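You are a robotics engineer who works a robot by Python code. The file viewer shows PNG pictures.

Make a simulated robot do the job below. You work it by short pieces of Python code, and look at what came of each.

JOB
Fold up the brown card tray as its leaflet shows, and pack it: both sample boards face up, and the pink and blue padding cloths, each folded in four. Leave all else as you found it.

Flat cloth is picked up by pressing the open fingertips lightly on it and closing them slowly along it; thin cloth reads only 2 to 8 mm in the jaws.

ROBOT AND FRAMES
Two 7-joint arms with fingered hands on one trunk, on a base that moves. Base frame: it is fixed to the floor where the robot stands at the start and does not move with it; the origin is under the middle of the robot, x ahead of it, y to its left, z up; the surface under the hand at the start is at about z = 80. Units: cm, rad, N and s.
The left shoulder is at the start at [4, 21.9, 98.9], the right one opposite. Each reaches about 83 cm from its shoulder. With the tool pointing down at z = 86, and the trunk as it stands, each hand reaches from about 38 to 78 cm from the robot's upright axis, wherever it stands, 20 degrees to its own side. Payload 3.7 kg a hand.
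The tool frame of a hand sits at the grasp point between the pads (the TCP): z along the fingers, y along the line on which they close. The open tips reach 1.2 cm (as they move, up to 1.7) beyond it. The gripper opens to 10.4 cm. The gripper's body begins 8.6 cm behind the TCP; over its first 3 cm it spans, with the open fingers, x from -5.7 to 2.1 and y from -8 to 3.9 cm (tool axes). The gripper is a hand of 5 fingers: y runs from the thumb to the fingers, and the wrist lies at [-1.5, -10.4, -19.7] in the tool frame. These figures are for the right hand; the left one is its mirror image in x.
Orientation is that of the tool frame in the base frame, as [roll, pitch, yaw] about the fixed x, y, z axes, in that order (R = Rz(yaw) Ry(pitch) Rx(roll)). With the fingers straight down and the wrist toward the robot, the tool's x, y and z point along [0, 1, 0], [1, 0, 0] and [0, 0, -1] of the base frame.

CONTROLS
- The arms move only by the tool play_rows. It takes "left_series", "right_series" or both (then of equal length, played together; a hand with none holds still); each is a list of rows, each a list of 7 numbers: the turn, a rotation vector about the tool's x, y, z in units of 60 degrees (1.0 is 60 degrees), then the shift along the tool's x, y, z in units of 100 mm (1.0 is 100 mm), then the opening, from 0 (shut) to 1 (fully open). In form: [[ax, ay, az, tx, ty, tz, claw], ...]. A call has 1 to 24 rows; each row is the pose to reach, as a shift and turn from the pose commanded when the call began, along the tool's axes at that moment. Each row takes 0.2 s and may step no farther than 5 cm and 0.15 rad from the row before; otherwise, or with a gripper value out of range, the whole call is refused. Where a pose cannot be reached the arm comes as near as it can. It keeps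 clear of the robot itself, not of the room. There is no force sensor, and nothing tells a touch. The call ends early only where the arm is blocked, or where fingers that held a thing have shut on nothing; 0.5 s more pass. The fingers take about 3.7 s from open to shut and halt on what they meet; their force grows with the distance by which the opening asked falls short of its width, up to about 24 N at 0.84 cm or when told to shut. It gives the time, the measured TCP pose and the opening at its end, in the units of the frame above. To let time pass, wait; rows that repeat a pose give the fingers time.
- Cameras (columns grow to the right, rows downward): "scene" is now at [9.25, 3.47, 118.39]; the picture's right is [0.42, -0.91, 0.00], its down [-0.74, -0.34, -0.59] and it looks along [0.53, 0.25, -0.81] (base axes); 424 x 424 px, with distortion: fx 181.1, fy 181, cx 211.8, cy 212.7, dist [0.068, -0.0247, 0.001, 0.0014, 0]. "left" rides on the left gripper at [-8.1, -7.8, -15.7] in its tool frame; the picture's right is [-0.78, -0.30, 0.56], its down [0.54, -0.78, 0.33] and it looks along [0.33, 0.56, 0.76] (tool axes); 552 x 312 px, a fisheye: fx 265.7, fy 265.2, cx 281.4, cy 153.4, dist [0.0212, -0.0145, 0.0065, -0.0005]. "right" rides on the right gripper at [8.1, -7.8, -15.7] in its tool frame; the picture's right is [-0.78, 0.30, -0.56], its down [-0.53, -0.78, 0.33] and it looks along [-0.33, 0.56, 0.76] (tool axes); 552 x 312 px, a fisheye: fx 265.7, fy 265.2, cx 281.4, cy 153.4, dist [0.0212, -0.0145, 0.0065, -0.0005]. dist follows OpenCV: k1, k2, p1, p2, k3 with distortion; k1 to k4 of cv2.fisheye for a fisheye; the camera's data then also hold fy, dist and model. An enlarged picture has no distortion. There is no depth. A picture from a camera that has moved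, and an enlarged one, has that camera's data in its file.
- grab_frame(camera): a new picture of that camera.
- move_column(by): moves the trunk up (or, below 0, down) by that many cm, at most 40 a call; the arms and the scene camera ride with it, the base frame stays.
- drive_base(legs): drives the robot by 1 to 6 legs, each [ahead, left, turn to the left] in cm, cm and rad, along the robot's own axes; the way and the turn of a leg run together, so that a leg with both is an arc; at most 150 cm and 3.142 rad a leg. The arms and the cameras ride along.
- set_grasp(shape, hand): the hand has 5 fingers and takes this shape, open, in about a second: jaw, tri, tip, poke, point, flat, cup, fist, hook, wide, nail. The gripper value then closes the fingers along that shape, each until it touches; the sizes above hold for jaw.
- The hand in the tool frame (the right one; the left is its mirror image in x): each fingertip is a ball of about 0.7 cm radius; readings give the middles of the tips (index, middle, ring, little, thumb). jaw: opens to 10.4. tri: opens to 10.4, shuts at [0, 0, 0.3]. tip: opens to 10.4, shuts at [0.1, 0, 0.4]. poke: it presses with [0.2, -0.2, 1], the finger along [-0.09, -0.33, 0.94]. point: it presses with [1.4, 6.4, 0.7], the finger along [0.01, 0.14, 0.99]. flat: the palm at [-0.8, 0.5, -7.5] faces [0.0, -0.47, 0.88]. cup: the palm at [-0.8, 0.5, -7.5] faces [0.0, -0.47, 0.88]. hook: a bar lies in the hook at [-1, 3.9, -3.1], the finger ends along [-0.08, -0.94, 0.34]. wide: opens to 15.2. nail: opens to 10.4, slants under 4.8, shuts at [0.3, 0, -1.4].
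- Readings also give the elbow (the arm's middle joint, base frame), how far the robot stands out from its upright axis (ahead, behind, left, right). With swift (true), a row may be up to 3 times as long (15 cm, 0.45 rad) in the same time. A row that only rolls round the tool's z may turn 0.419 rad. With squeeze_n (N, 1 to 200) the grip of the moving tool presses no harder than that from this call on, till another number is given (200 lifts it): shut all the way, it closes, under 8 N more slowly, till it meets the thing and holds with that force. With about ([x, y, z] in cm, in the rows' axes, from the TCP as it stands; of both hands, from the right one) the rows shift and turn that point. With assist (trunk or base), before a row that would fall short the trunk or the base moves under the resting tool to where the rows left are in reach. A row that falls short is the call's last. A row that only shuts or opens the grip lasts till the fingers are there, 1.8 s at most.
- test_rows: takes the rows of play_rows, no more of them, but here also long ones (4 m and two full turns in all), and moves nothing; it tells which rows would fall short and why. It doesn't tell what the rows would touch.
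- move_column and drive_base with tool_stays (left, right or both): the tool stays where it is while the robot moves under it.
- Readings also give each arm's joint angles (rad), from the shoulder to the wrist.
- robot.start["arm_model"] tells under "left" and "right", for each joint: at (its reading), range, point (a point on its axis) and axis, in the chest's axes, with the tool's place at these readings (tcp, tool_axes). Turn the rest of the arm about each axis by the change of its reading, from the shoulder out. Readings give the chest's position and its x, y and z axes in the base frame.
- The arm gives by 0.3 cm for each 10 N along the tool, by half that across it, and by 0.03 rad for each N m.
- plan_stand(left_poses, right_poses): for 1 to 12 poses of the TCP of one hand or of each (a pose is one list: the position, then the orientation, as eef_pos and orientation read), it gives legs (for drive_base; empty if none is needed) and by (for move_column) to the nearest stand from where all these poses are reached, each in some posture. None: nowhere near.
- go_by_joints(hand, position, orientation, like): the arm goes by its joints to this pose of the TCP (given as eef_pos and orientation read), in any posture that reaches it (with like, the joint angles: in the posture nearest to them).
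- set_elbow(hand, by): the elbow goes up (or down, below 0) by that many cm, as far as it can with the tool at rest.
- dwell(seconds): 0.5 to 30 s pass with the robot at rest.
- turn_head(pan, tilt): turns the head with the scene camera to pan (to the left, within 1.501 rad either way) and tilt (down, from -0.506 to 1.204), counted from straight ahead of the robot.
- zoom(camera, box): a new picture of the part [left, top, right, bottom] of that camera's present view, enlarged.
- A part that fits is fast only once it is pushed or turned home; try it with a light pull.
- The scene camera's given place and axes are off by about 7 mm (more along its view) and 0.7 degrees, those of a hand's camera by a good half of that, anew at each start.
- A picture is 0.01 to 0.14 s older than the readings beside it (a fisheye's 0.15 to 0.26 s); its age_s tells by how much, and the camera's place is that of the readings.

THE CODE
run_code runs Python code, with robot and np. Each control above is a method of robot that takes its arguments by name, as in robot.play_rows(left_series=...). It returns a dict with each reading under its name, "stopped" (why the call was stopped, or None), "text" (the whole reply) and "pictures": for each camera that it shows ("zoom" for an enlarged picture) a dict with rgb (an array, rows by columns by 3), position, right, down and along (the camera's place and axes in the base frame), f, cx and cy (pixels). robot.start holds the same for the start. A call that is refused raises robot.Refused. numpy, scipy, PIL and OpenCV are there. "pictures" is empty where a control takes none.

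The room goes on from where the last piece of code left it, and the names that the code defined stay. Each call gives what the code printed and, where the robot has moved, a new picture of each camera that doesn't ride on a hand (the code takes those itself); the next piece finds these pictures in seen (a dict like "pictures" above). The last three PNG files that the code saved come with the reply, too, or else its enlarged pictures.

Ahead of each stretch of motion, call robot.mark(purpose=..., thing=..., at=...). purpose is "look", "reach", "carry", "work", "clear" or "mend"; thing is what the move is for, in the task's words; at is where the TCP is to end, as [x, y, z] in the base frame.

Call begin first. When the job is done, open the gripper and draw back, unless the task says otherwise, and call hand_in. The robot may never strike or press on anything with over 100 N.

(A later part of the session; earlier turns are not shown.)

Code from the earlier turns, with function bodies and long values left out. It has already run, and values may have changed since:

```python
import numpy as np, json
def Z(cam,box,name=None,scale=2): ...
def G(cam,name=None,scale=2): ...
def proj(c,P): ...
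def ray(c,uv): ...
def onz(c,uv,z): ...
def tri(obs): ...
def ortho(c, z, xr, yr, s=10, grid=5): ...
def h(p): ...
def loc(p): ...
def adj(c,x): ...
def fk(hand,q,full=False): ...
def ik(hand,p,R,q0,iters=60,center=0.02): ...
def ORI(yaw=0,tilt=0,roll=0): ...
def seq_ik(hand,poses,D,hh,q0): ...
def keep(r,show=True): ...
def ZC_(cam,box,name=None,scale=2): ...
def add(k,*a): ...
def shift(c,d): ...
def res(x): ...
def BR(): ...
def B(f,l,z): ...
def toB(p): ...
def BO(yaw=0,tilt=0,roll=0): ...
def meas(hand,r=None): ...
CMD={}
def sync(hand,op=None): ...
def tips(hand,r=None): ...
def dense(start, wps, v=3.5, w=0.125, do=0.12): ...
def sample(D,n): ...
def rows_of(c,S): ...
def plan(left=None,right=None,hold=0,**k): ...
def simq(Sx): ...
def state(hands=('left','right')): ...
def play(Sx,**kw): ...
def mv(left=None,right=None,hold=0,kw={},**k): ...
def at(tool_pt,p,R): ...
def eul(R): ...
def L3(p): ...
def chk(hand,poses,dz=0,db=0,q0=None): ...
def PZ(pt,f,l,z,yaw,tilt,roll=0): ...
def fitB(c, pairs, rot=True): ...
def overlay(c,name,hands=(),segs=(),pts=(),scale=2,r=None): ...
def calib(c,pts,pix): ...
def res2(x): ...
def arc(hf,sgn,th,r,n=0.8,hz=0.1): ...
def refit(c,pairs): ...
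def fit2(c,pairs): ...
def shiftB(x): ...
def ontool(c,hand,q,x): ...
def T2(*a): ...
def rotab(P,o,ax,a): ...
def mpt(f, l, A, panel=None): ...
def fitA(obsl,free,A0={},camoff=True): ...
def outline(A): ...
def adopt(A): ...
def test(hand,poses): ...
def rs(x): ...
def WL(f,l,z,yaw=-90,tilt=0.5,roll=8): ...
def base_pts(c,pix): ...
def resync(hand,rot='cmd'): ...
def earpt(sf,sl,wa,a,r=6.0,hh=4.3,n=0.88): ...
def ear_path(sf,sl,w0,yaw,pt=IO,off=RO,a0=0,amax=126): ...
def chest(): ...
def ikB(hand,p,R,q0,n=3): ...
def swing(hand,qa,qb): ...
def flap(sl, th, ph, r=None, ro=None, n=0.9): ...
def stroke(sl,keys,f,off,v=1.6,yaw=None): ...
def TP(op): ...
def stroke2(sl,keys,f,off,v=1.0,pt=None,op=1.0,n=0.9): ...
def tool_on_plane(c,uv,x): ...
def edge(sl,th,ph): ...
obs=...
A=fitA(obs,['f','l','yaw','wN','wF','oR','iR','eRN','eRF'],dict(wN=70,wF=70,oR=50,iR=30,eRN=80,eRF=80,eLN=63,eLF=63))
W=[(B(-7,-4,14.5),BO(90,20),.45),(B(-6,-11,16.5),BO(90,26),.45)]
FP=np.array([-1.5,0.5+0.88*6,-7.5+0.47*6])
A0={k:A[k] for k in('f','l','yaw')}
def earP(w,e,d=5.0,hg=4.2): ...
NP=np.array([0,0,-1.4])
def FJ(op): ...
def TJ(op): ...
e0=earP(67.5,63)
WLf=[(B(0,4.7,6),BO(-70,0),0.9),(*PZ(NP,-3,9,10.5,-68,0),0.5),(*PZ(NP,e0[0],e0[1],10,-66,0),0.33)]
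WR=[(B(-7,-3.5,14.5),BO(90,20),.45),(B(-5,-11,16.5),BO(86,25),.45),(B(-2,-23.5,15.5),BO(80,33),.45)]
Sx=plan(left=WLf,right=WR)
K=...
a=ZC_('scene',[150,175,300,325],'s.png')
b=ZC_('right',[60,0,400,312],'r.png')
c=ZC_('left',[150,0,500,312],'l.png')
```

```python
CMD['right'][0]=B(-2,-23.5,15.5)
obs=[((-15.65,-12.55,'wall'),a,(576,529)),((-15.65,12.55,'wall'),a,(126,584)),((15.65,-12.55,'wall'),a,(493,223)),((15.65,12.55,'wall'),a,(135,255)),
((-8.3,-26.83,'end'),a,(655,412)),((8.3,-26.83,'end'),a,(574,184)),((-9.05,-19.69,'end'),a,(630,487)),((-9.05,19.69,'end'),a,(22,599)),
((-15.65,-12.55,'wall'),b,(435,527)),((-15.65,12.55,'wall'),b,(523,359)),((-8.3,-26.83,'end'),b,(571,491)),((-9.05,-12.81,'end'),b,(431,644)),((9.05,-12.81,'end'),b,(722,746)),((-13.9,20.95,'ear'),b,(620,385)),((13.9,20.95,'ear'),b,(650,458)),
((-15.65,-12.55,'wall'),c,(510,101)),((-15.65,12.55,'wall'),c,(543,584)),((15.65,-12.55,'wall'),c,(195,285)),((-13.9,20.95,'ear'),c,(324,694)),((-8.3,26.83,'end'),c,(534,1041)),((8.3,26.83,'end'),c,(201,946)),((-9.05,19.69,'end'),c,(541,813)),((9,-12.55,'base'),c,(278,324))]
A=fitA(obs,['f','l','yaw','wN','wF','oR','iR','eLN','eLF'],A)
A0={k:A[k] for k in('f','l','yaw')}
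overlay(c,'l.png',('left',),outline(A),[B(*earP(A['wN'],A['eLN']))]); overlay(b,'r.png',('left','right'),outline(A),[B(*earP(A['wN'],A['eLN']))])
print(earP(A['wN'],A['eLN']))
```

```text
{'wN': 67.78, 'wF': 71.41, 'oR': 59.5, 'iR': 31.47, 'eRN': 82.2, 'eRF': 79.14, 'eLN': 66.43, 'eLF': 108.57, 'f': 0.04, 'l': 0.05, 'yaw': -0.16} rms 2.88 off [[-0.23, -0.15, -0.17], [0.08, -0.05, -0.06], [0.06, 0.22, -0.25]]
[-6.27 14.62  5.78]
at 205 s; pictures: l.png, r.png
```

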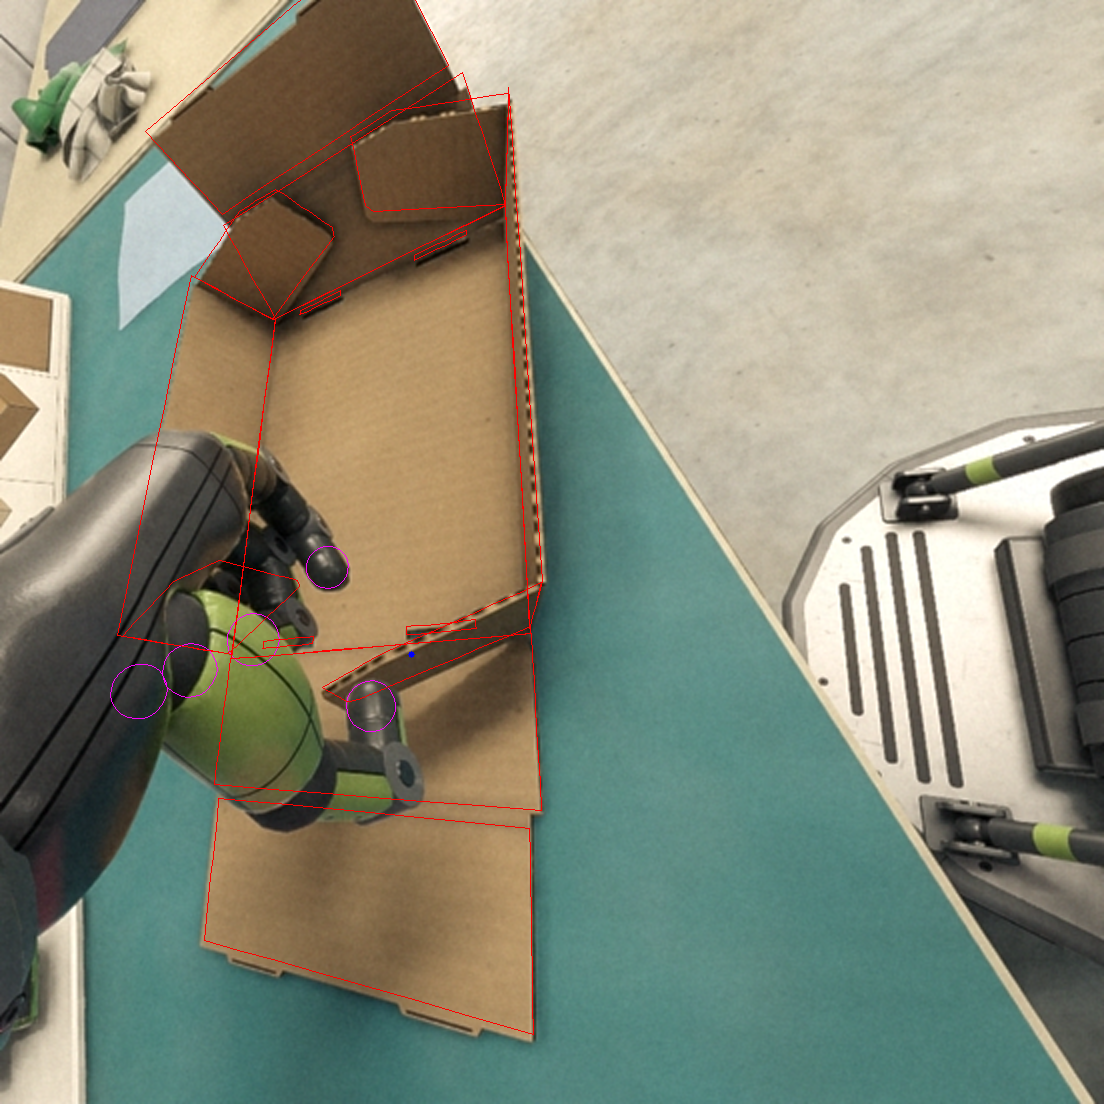

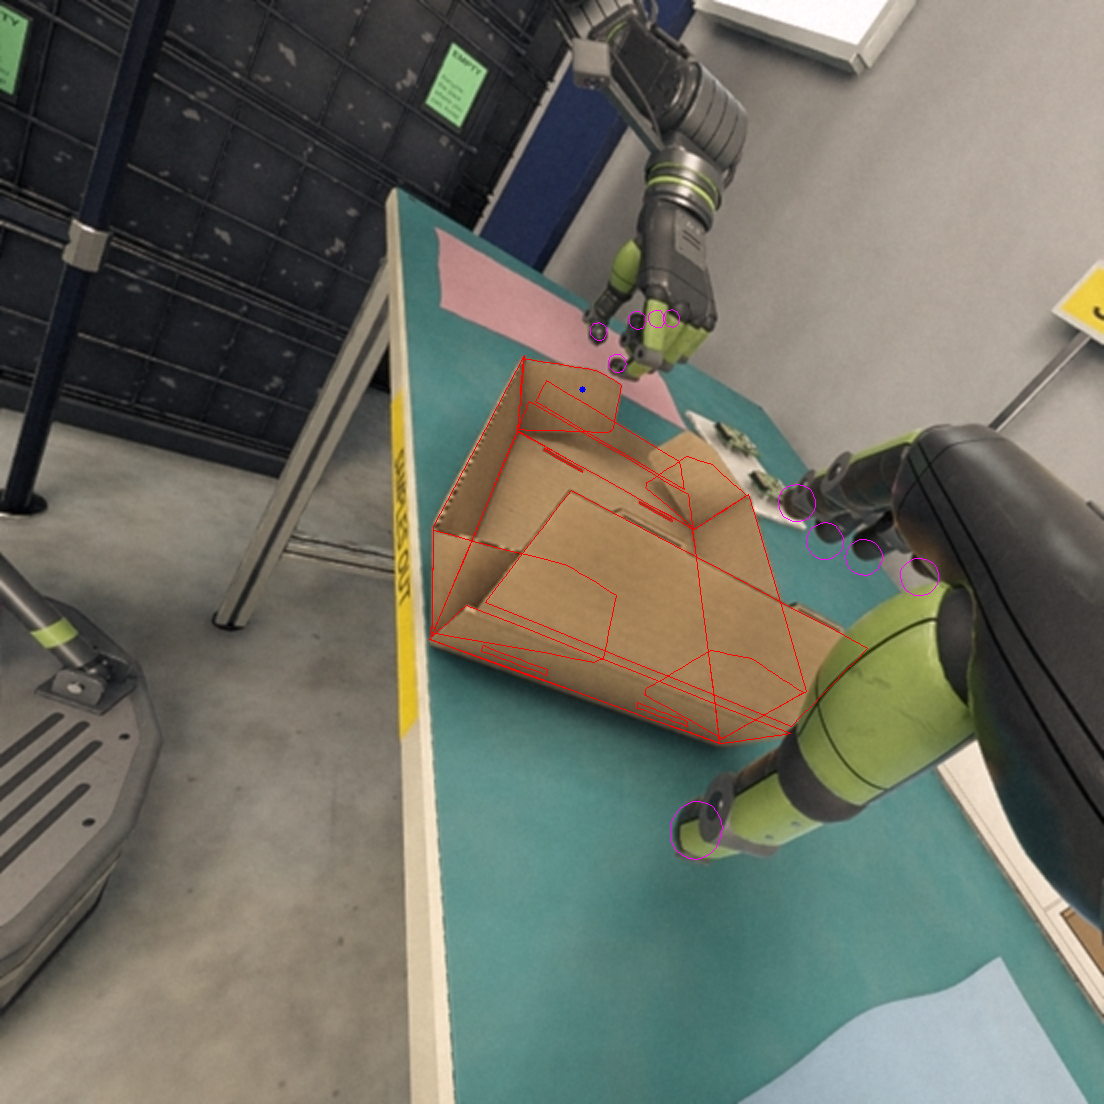

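```python
off=np.array([0.1,0.2,-0.2])
e0=earP(67.8,66)+off; e1=earP(79,72)+off; e2=earP(90,80)+off+[0.1,0,-0.3]
WLf=[(*PZ(NP,*e0,-68,0),0.25,2.2),(*PZ(NP,*e0,-68,0),0.0)]
l,z=flap(-1,59,32,4.9,n=1.8)
WR=[(*PZ(FJ(.6),-0.5,l,z,80,33),.6)]
robot.mark(purpose='reach',thing='near left ear (left hand) and right end flap (right hand)',at=[float(x) for x in WLf[-1][0]])
SL=plan(left=WLf,do=0.055)['left']; SR=plan(right=WR,do=0.055)['right']
n=max(len(SL)+1,len(SR)); SL+=[SL[-1]]*(n-len(SL)); SR+=[SR[-1]]*(n-len(SR))
play({'left':SL,'right':SR}); state()
robot.mark(purpose='work',thing='near long wall, held upright by its ear',at=[float(x) for x in PZ(NP,*e2,-78,0)[0]])
mv(left=[(*PZ(NP,*e1,-73,0),0.0,0.8),(*PZ(NP,*e2,-78,0),0.0,0.8)])
a=ZC_('scene',[150,175,300,325],'s.png')
b=ZC_('right',[60,0,400,312],'r.png')
c=ZC_('left',[150,0,500,312],'l.png')
```

```text
left t 207.9 B [-6.15 14.8   4.2 ] dev [ 0.03 -0.06  0.03] rot [0.08 0.34 0.25] w 0.03 q [ 0.88  1.04 -1.33  2.09  1.12 -0.78 -0.03]
   tips tool [[-0.48, 0.3, -1.39], [0.97, -0.3, -4.94], [2.51, -0.65, -5.75], [-0.26, -1.22, -1.65]] B [[-6.47, 14.33, 5.59], [-5.34, 15.43, 9.14], [-6.84, 15.82, 5.86]]
right t 207.9 B [ -1.12 -21.58   9.91] dev [-0.03  0.01  0.04] rot [-0.05 -0.17  0.25] w 6.23 q [ 0.79  0.91 -0.94  1.28  2.4  -1.24 -1.62]
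   tips tool [[0.64, 3.81, 0.48], [-1.09, 3.8, 0.37], [-2.66, 3.97, 0.02], [-0.05, -3.9, 0.37]] B [[-1.17, -18.06, 11.58], [0.52, -18.42, 11.67], [-1.59, -24.62, 7.48]]
left t 209.4 B [-3.79 13.65  2.74] dev [ 0.01 -0.04  0.28] rot [ 0.4   0.49 -0.06] w 0.0 q [ 0.95  0.94 -1.38  1.9   1.36 -0.78 -0.39]
   tips tool [[-0.52, 0.19, -1.46], [0.88, -0.06, -5.68], [2.5, -0.5, -6.45], [-0.41, -1.32, -1.51]] B [[-4.25, 13.35, 4.2], [-2.89, 13.85, 8.41], [-4.45, 14.84, 4.26]]
at 209 s; pictures: scene, s.png, r.png, l.png
```

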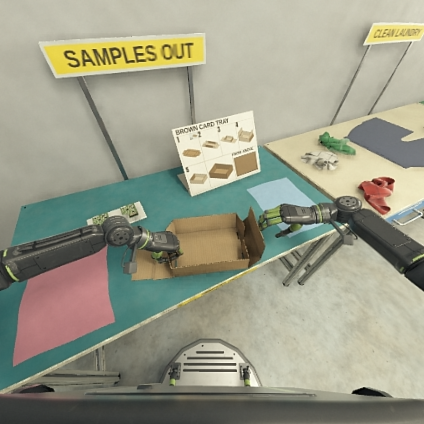

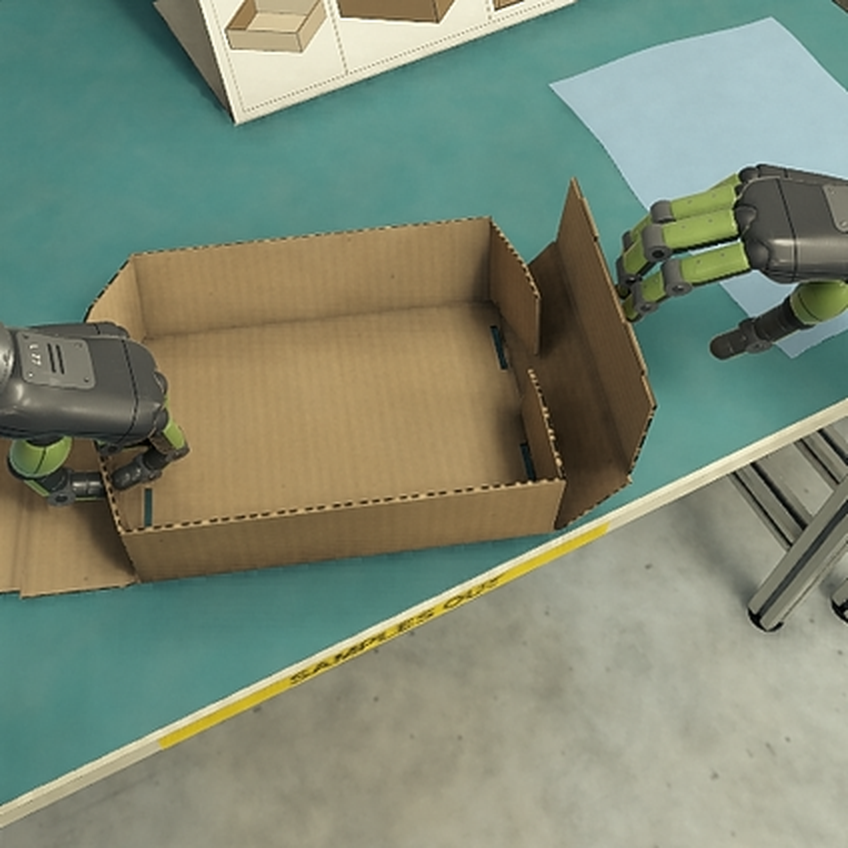

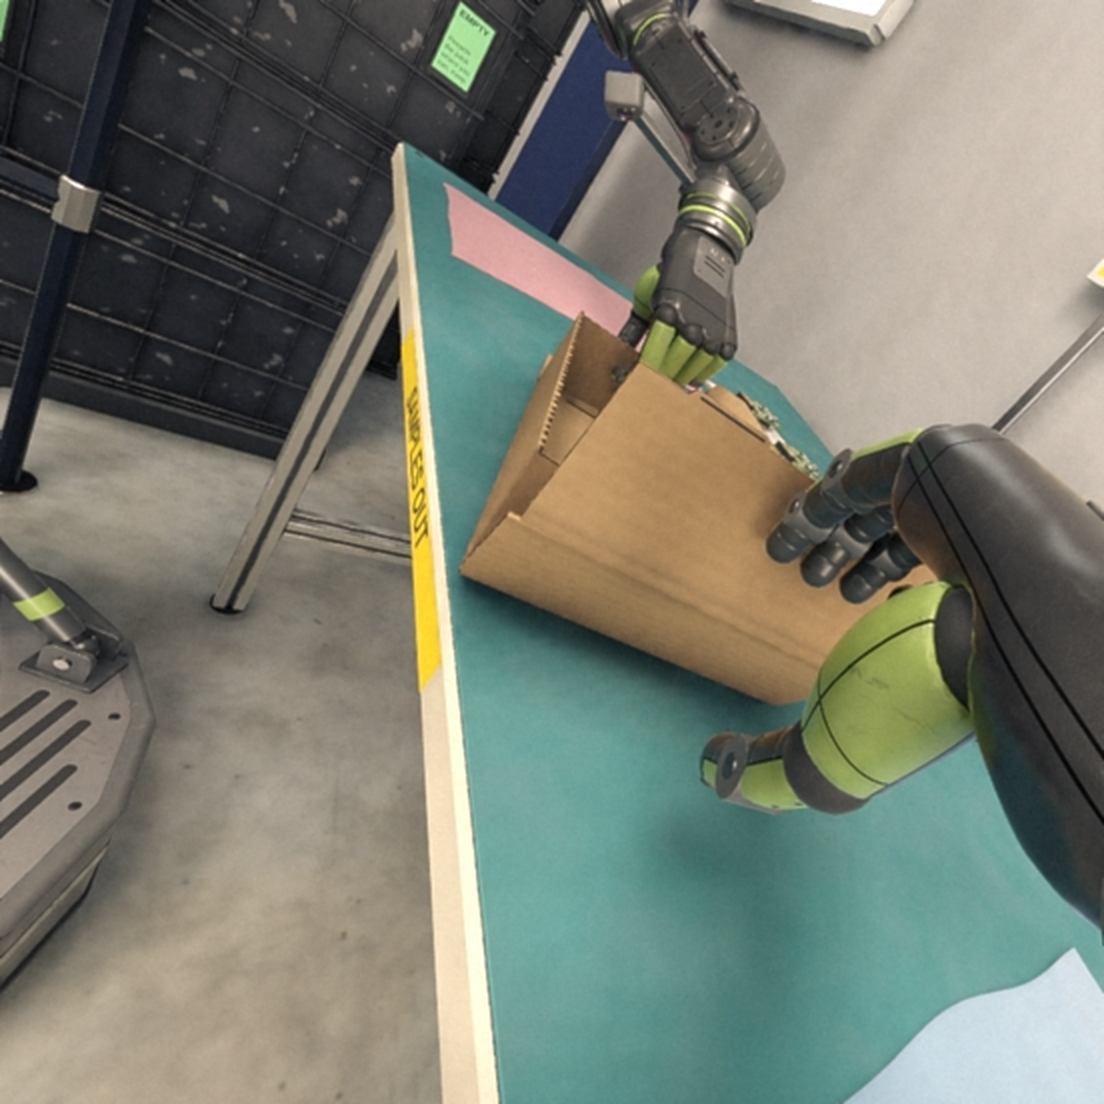

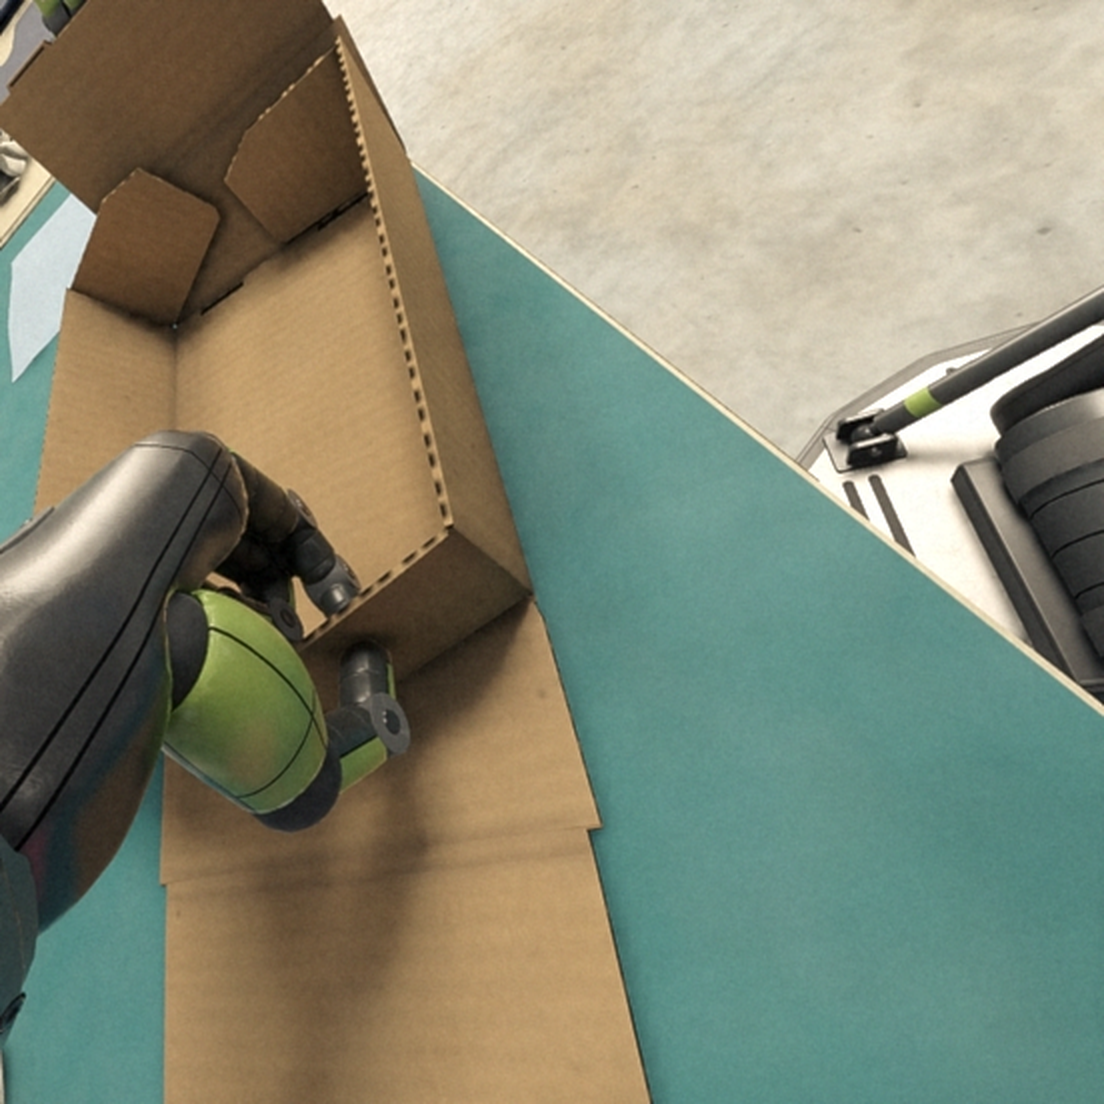

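```python
obs=[((-15.65,-12.55,'wall'),a,(561,479)),((-15.65,12.55,'wall'),a,(123,531)),((15.65,-12.55,'wall'),a,(490,217)),((15.65,12.55,'wall'),a,(133,255)),
((-8.3,-26.83,'end'),a,(657,406)),((8.3,-26.83,'end'),a,(574,178)),((-9.05,-19.69,'end'),a,(632,483)),((9,-12.55,'base'),a,(488,300)),((9,12.55,'base'),a,(145,338)),
((-15.65,12.55,'wall'),b,(582,314)),((-8.3,-26.83,'end'),b,(640,362)),((-9.05,-12.81,'end'),b,(460,570)),((9.05,-12.81,'end'),b,(765,703)),((-9.05,-19.69,'end'),b,(508,514)),
((-15.65,-12.55,'wall'),c,(339,38)),((-15.65,12.55,'wall'),c,(449,527)),((15.65,-12.55,'wall'),c,(68,290)),((9,-12.55,'base'),c,(174,326)),((-9,12.55,'base'),c,(529,594))]
A1=fitA(obs,['f','l','z','yaw','roll','wN','wF','oR','iR'],dict(A,eLF=63,wN=90,eLN=78))
print([toB(mpt(f_,l_,A1,'base')).round(2) for f_,l_ in[(-9,12.8),(-9,-12.8),(9,-12.8)]])
```

```text
{'wN': 90.17, 'wF': 68.18, 'oR': 57.28, 'iR': 31.92, 'eRN': 82.2, 'eRF': 79.14, 'eLN': 78.0, 'eLF': 63.0, 'f': 0.16, 'l': -0.01, 'yaw': -0.61, 'z': -0.17, 'roll': -1.53} rms 1.35 off [[-0.05, -0.02, -0.03], [-0.0, 0.17, 0.29], [0.05, -0.15, -0.18]]
[array([-8.71, 12.88, -0.36]), array([ -8.98, -12.71,   0.33]), array([  9.02, -12.9 ,   0.33])]
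at 209 s; pictures: none, as the robot has not moved
```

```python
def jstroke(sl,K,f0,offl=0,v=1.8):
    W=[]
    for th,ph,r_,yw,tl,op in K:
        l,z=flap(sl,th,ph,r_); W.append((*PZ(FJ(op),f0,l+offl,z,yw,tl),op,v))
    return W
W=jstroke(-1,[(60,34,4.9,81,33,.6),(75,39,5.0,85,32,.6),(90,47,5.0,89,29,.6),(91,60,5.1,89.5,27,.59),(91,75,5.1,89.5,23,.57),(91,90,5.0,89.5,19,.55)],-0.4)
robot.mark(purpose='work',thing='right end wall and inner wall of the tray',at=[float(x) for x in W[-1][0]])
mv(right=W); state(('left',))
a=ZC_('scene',[150,175,300,325],'s.png')
b=ZC_('right',[60,0,400,312],'r.png')
c=ZC_('left',[150,0,400,160],'l.png')
```

```text
right t 211.3 B [ -0.43 -10.73   7.82] dev [-0.   -0.04  0.3 ] rot [ 0.23 -0.29  0.26] w 5.63 q [ 0.98  0.72 -1.18  1.4   2.1  -1.11 -1.37]
   tips tool [[0.57, 3.67, 0.41], [-1.11, 3.31, 0.28], [-2.8, 3.65, -0.02], [0.01, -3.71, 0.23]] B [[-0.99, -7.13, 8.64], [0.69, -7.52, 8.65], [-0.45, -14.16, 6.38]]
left t 211.3 B [-3.8  13.65  2.76] dev [ 0.   -0.04  0.3 ] rot [ 0.53  0.41 -0.06] w 0.0 q [ 0.96  0.94 -1.38  1.9   1.36 -0.79 -0.38]
   tips tool [[-0.52, 0.19, -1.46], [0.88, -0.06, -5.68], [2.5, -0.5, -6.45], [-0.41, -1.32, -1.51]] B [[-4.26, 13.34, 4.22], [-2.91, 13.83, 8.44], [-4.46, 14.84, 4.29]]
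at 211 s; pictures: scene, s.png, r.png, l.png
```

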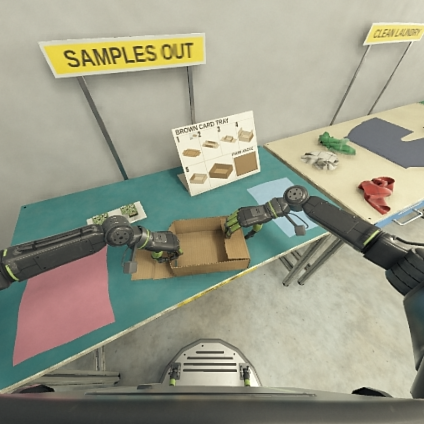

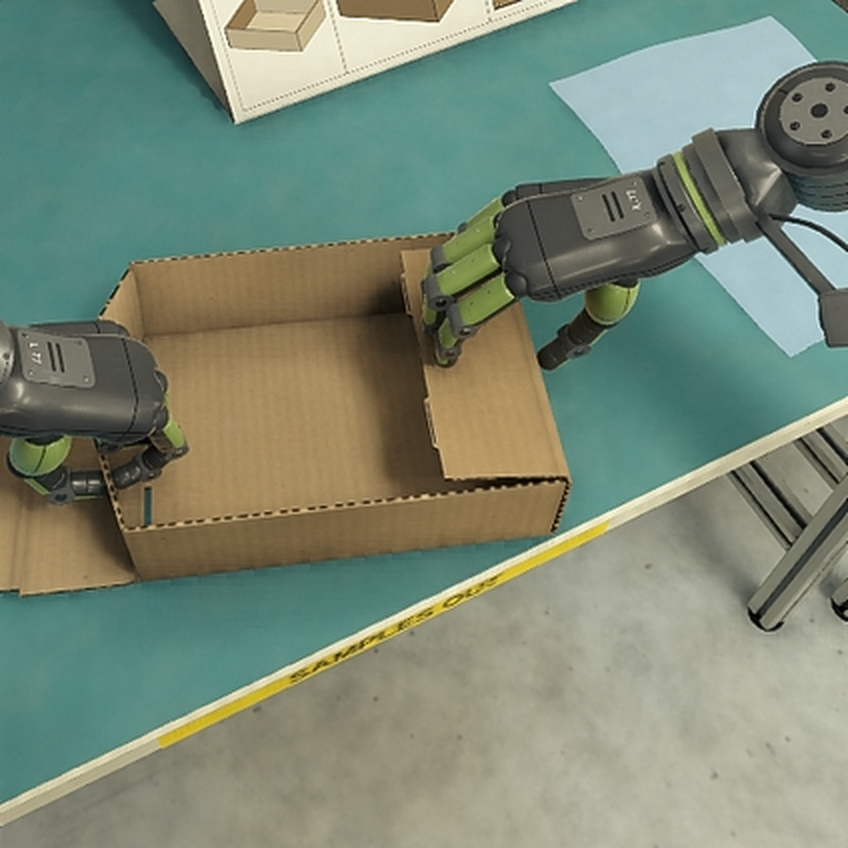

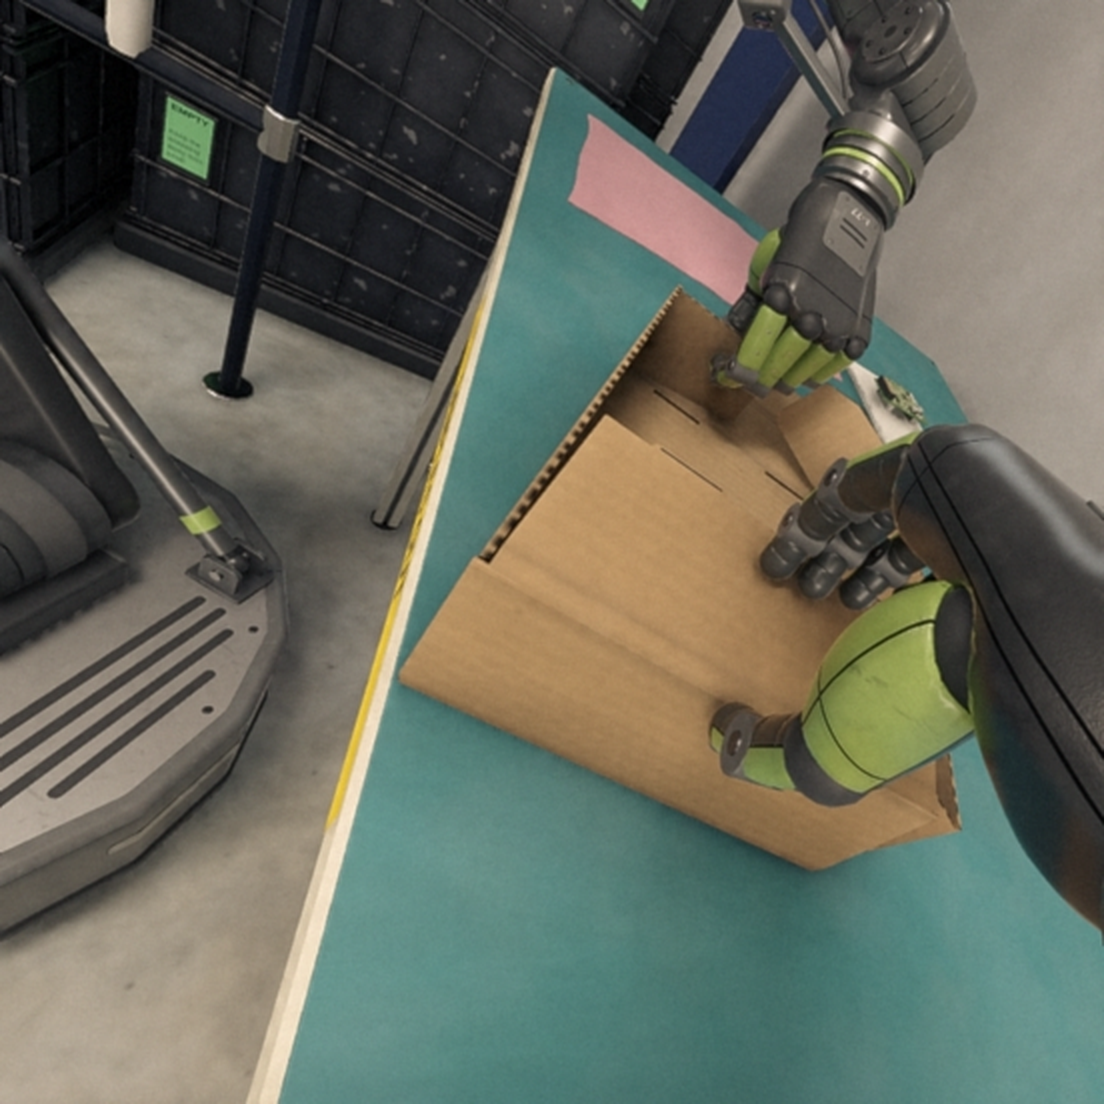

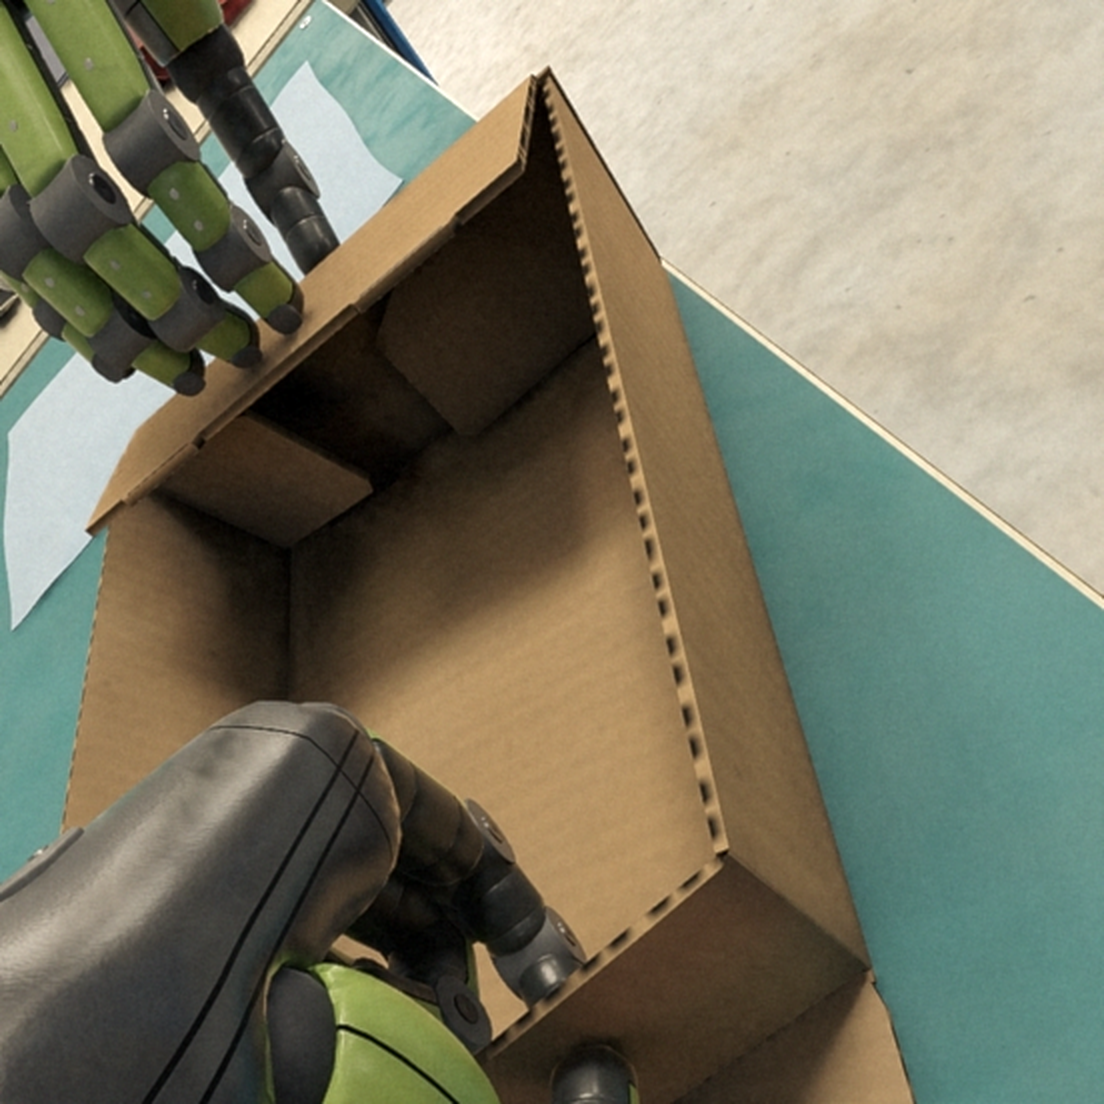

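```python
obs=[((-15.65,12.55,'wall'),a,(124,528)),((15.65,12.55,'wall'),a,(133,262)),((-8.3,-26.83,'end'),a,(444,477)),((8.3,-26.83,'end'),a,(401,252)),((-9.05,-19.69,'end'),a,(569,481)),((-9.05,-12.81,'end'),a,(557,532)),((9,12.55,'base'),a,(145,337)),
((-15.65,12.55,'wall'),b,(679,287)),((-8.3,-26.83,'end'),b,(606,415)),((-9.05,-12.81,'end'),b,(399,678)),((9.05,-12.81,'end'),b,(812,870)),((-9.05,-19.69,'end'),b,(474,559)),((9.05,-19.69,'end'),b,(960,829)),((15.65,-12.55,'wall'),b,(949,755)),
((-15.65,12.55,'wall'),c,(723,855)),((9,-12.55,'base'),c,(291,547)),((-9,12.55,'base'),c,(866,970)),((-8.3,-26.83,'end'),c,(522,165)),((8.3,-26.83,'end'),c,(87,531)),((-9.05,-19.69,'end'),c,(549,68)),((9.25,-20.55,'ear'),c,(373,492)),((-9.25,-20.55,'ear'),c,(468,436)),((-13.9,-20.95,'ear'),c,(380,345))]
A1=fitA(obs,['f','l','z','yaw','roll','wN','wF','oR','iR','eRF','eRN'],dict(A1,oR=90,iR=88,eRN=90,eRF=100,wF=75))
print([toB(mpt(*m,A1,'ear')).round(2) for m in [(15.05,-18.45),(13.9,-20.95)]],[toB(mpt(0,-L_,A1,'end')).round(2) for L_ in (19.69,20.36,26.83)])
overlay(c,'l.png',('right',),outline(A1)); overlay(b,'r.png',('right',),outline(A1))
```

```text
{'wN': 90.37, 'wF': 75.24, 'oR': 91.63, 'iR': 79.56, 'eRN': 102.51, 'eRF': 118.05, 'eLN': 78.0, 'eLF': 63.0, 'f': 0.14, 'l': 0.17, 'yaw': -0.31, 'z': -0.66, 'roll': 0.43} rms 6.5 off [[0.01, -0.1, -0.08], [-0.12, 0.28, -0.07], [0.08, -0.06, 0.18]]
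[array([ 5.59, -9.69,  6.61]), array([ 3.17, -8.5 ,  6.07])] [array([  0.07, -12.49,   6.3 ]), array([  0.07, -12.05,   6.8 ]), array([ 0.11, -5.67,  7.84])]
at 211 s; pictures: l.png, r.png
```

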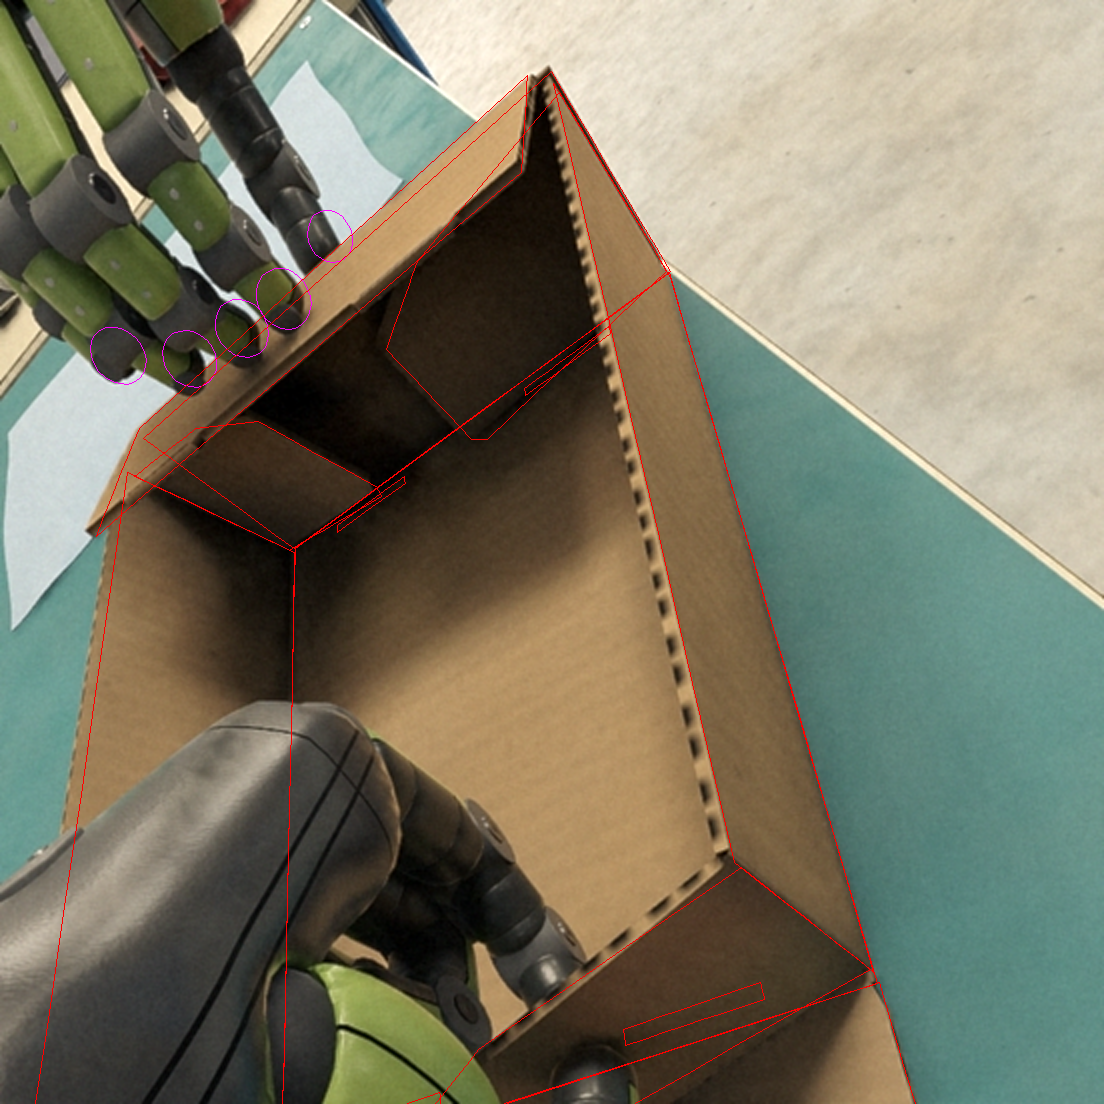

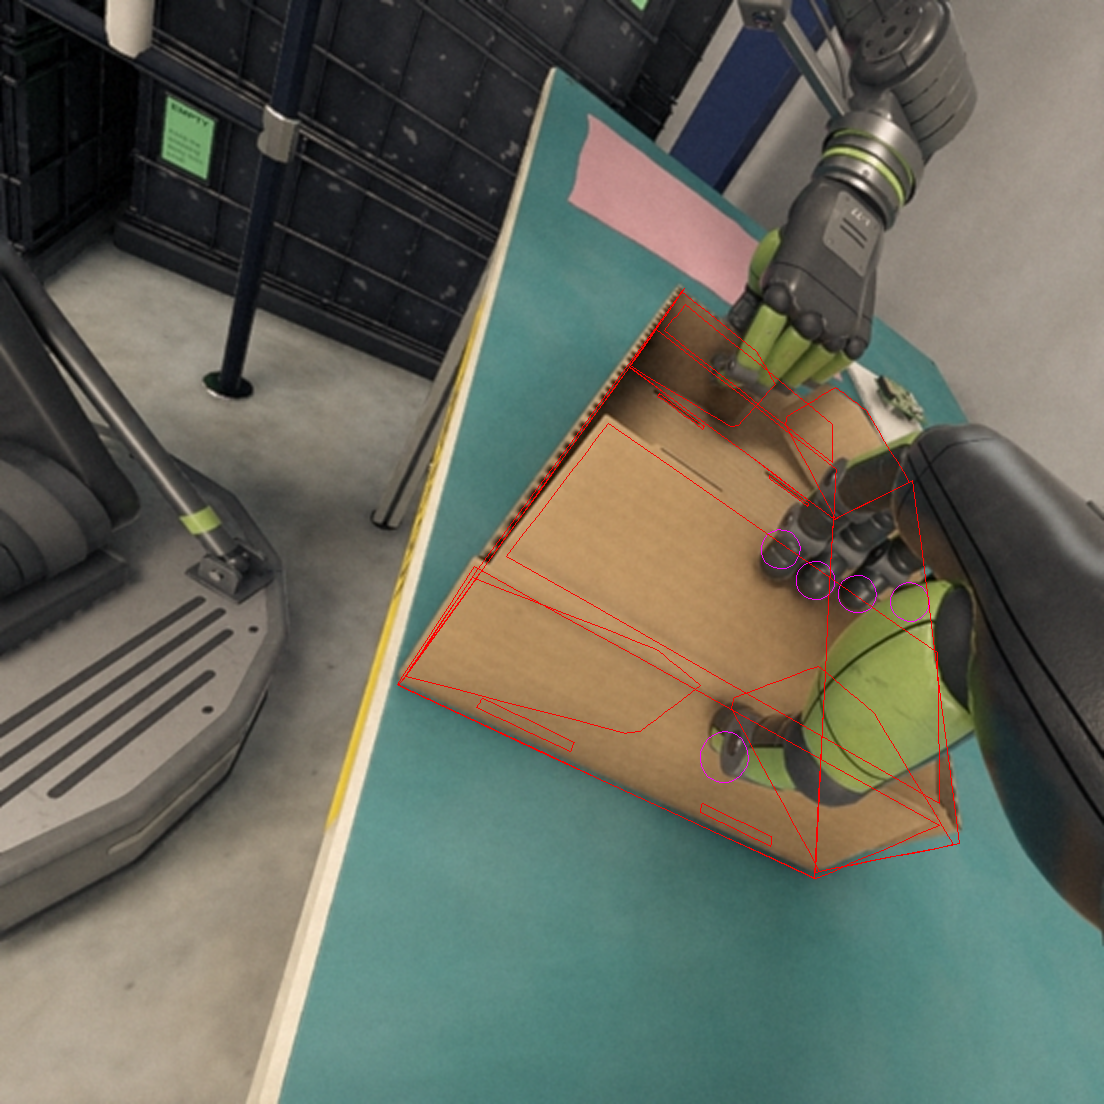

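```python
W=jstroke(-1,[(91,105,4.9,89.5,15,.50),(90.5,120,4.8,89.5,11,.44),(90,135,4.7,89.5,7,.36)],-0.4,v=1.3)
print([toB(w[0]+w[1]@TJ(w[2])).round(2) for w in W])
mv(right=W,do=0.05)
a=ZC_('scene',[150,175,300,325],'s.png')
b=ZC_('right',[60,0,400,312],'r.png')
c=ZC_('left',[150,0,400,160],'l.png')
```

```text
[array([ -0.46, -13.7 ,   5.35]), array([ -0.45, -13.57,   4.69]), array([ -0.45, -13.46,   4.11])]
right t 212.6 B [ -0.31 -10.67   6.81] dev [0.11 0.17 2.12] rot [ 2.88 -0.6  -0.01] w 4.38 q [ 1.05  0.69 -1.26  1.44  1.94 -1.08 -1.22]
   tips tool [[0.54, 3.04, 0.28], [-1.05, 3.11, 0.25], [-2.76, 2.58, -0.07], [0.12, -3.08, 0.31]] B [[-0.83, -7.63, 7.05], [0.76, -7.58, 7.11], [-0.45, -13.65, 5.97]]
at 213 s; pictures: scene, s.png, r.png, l.png
```

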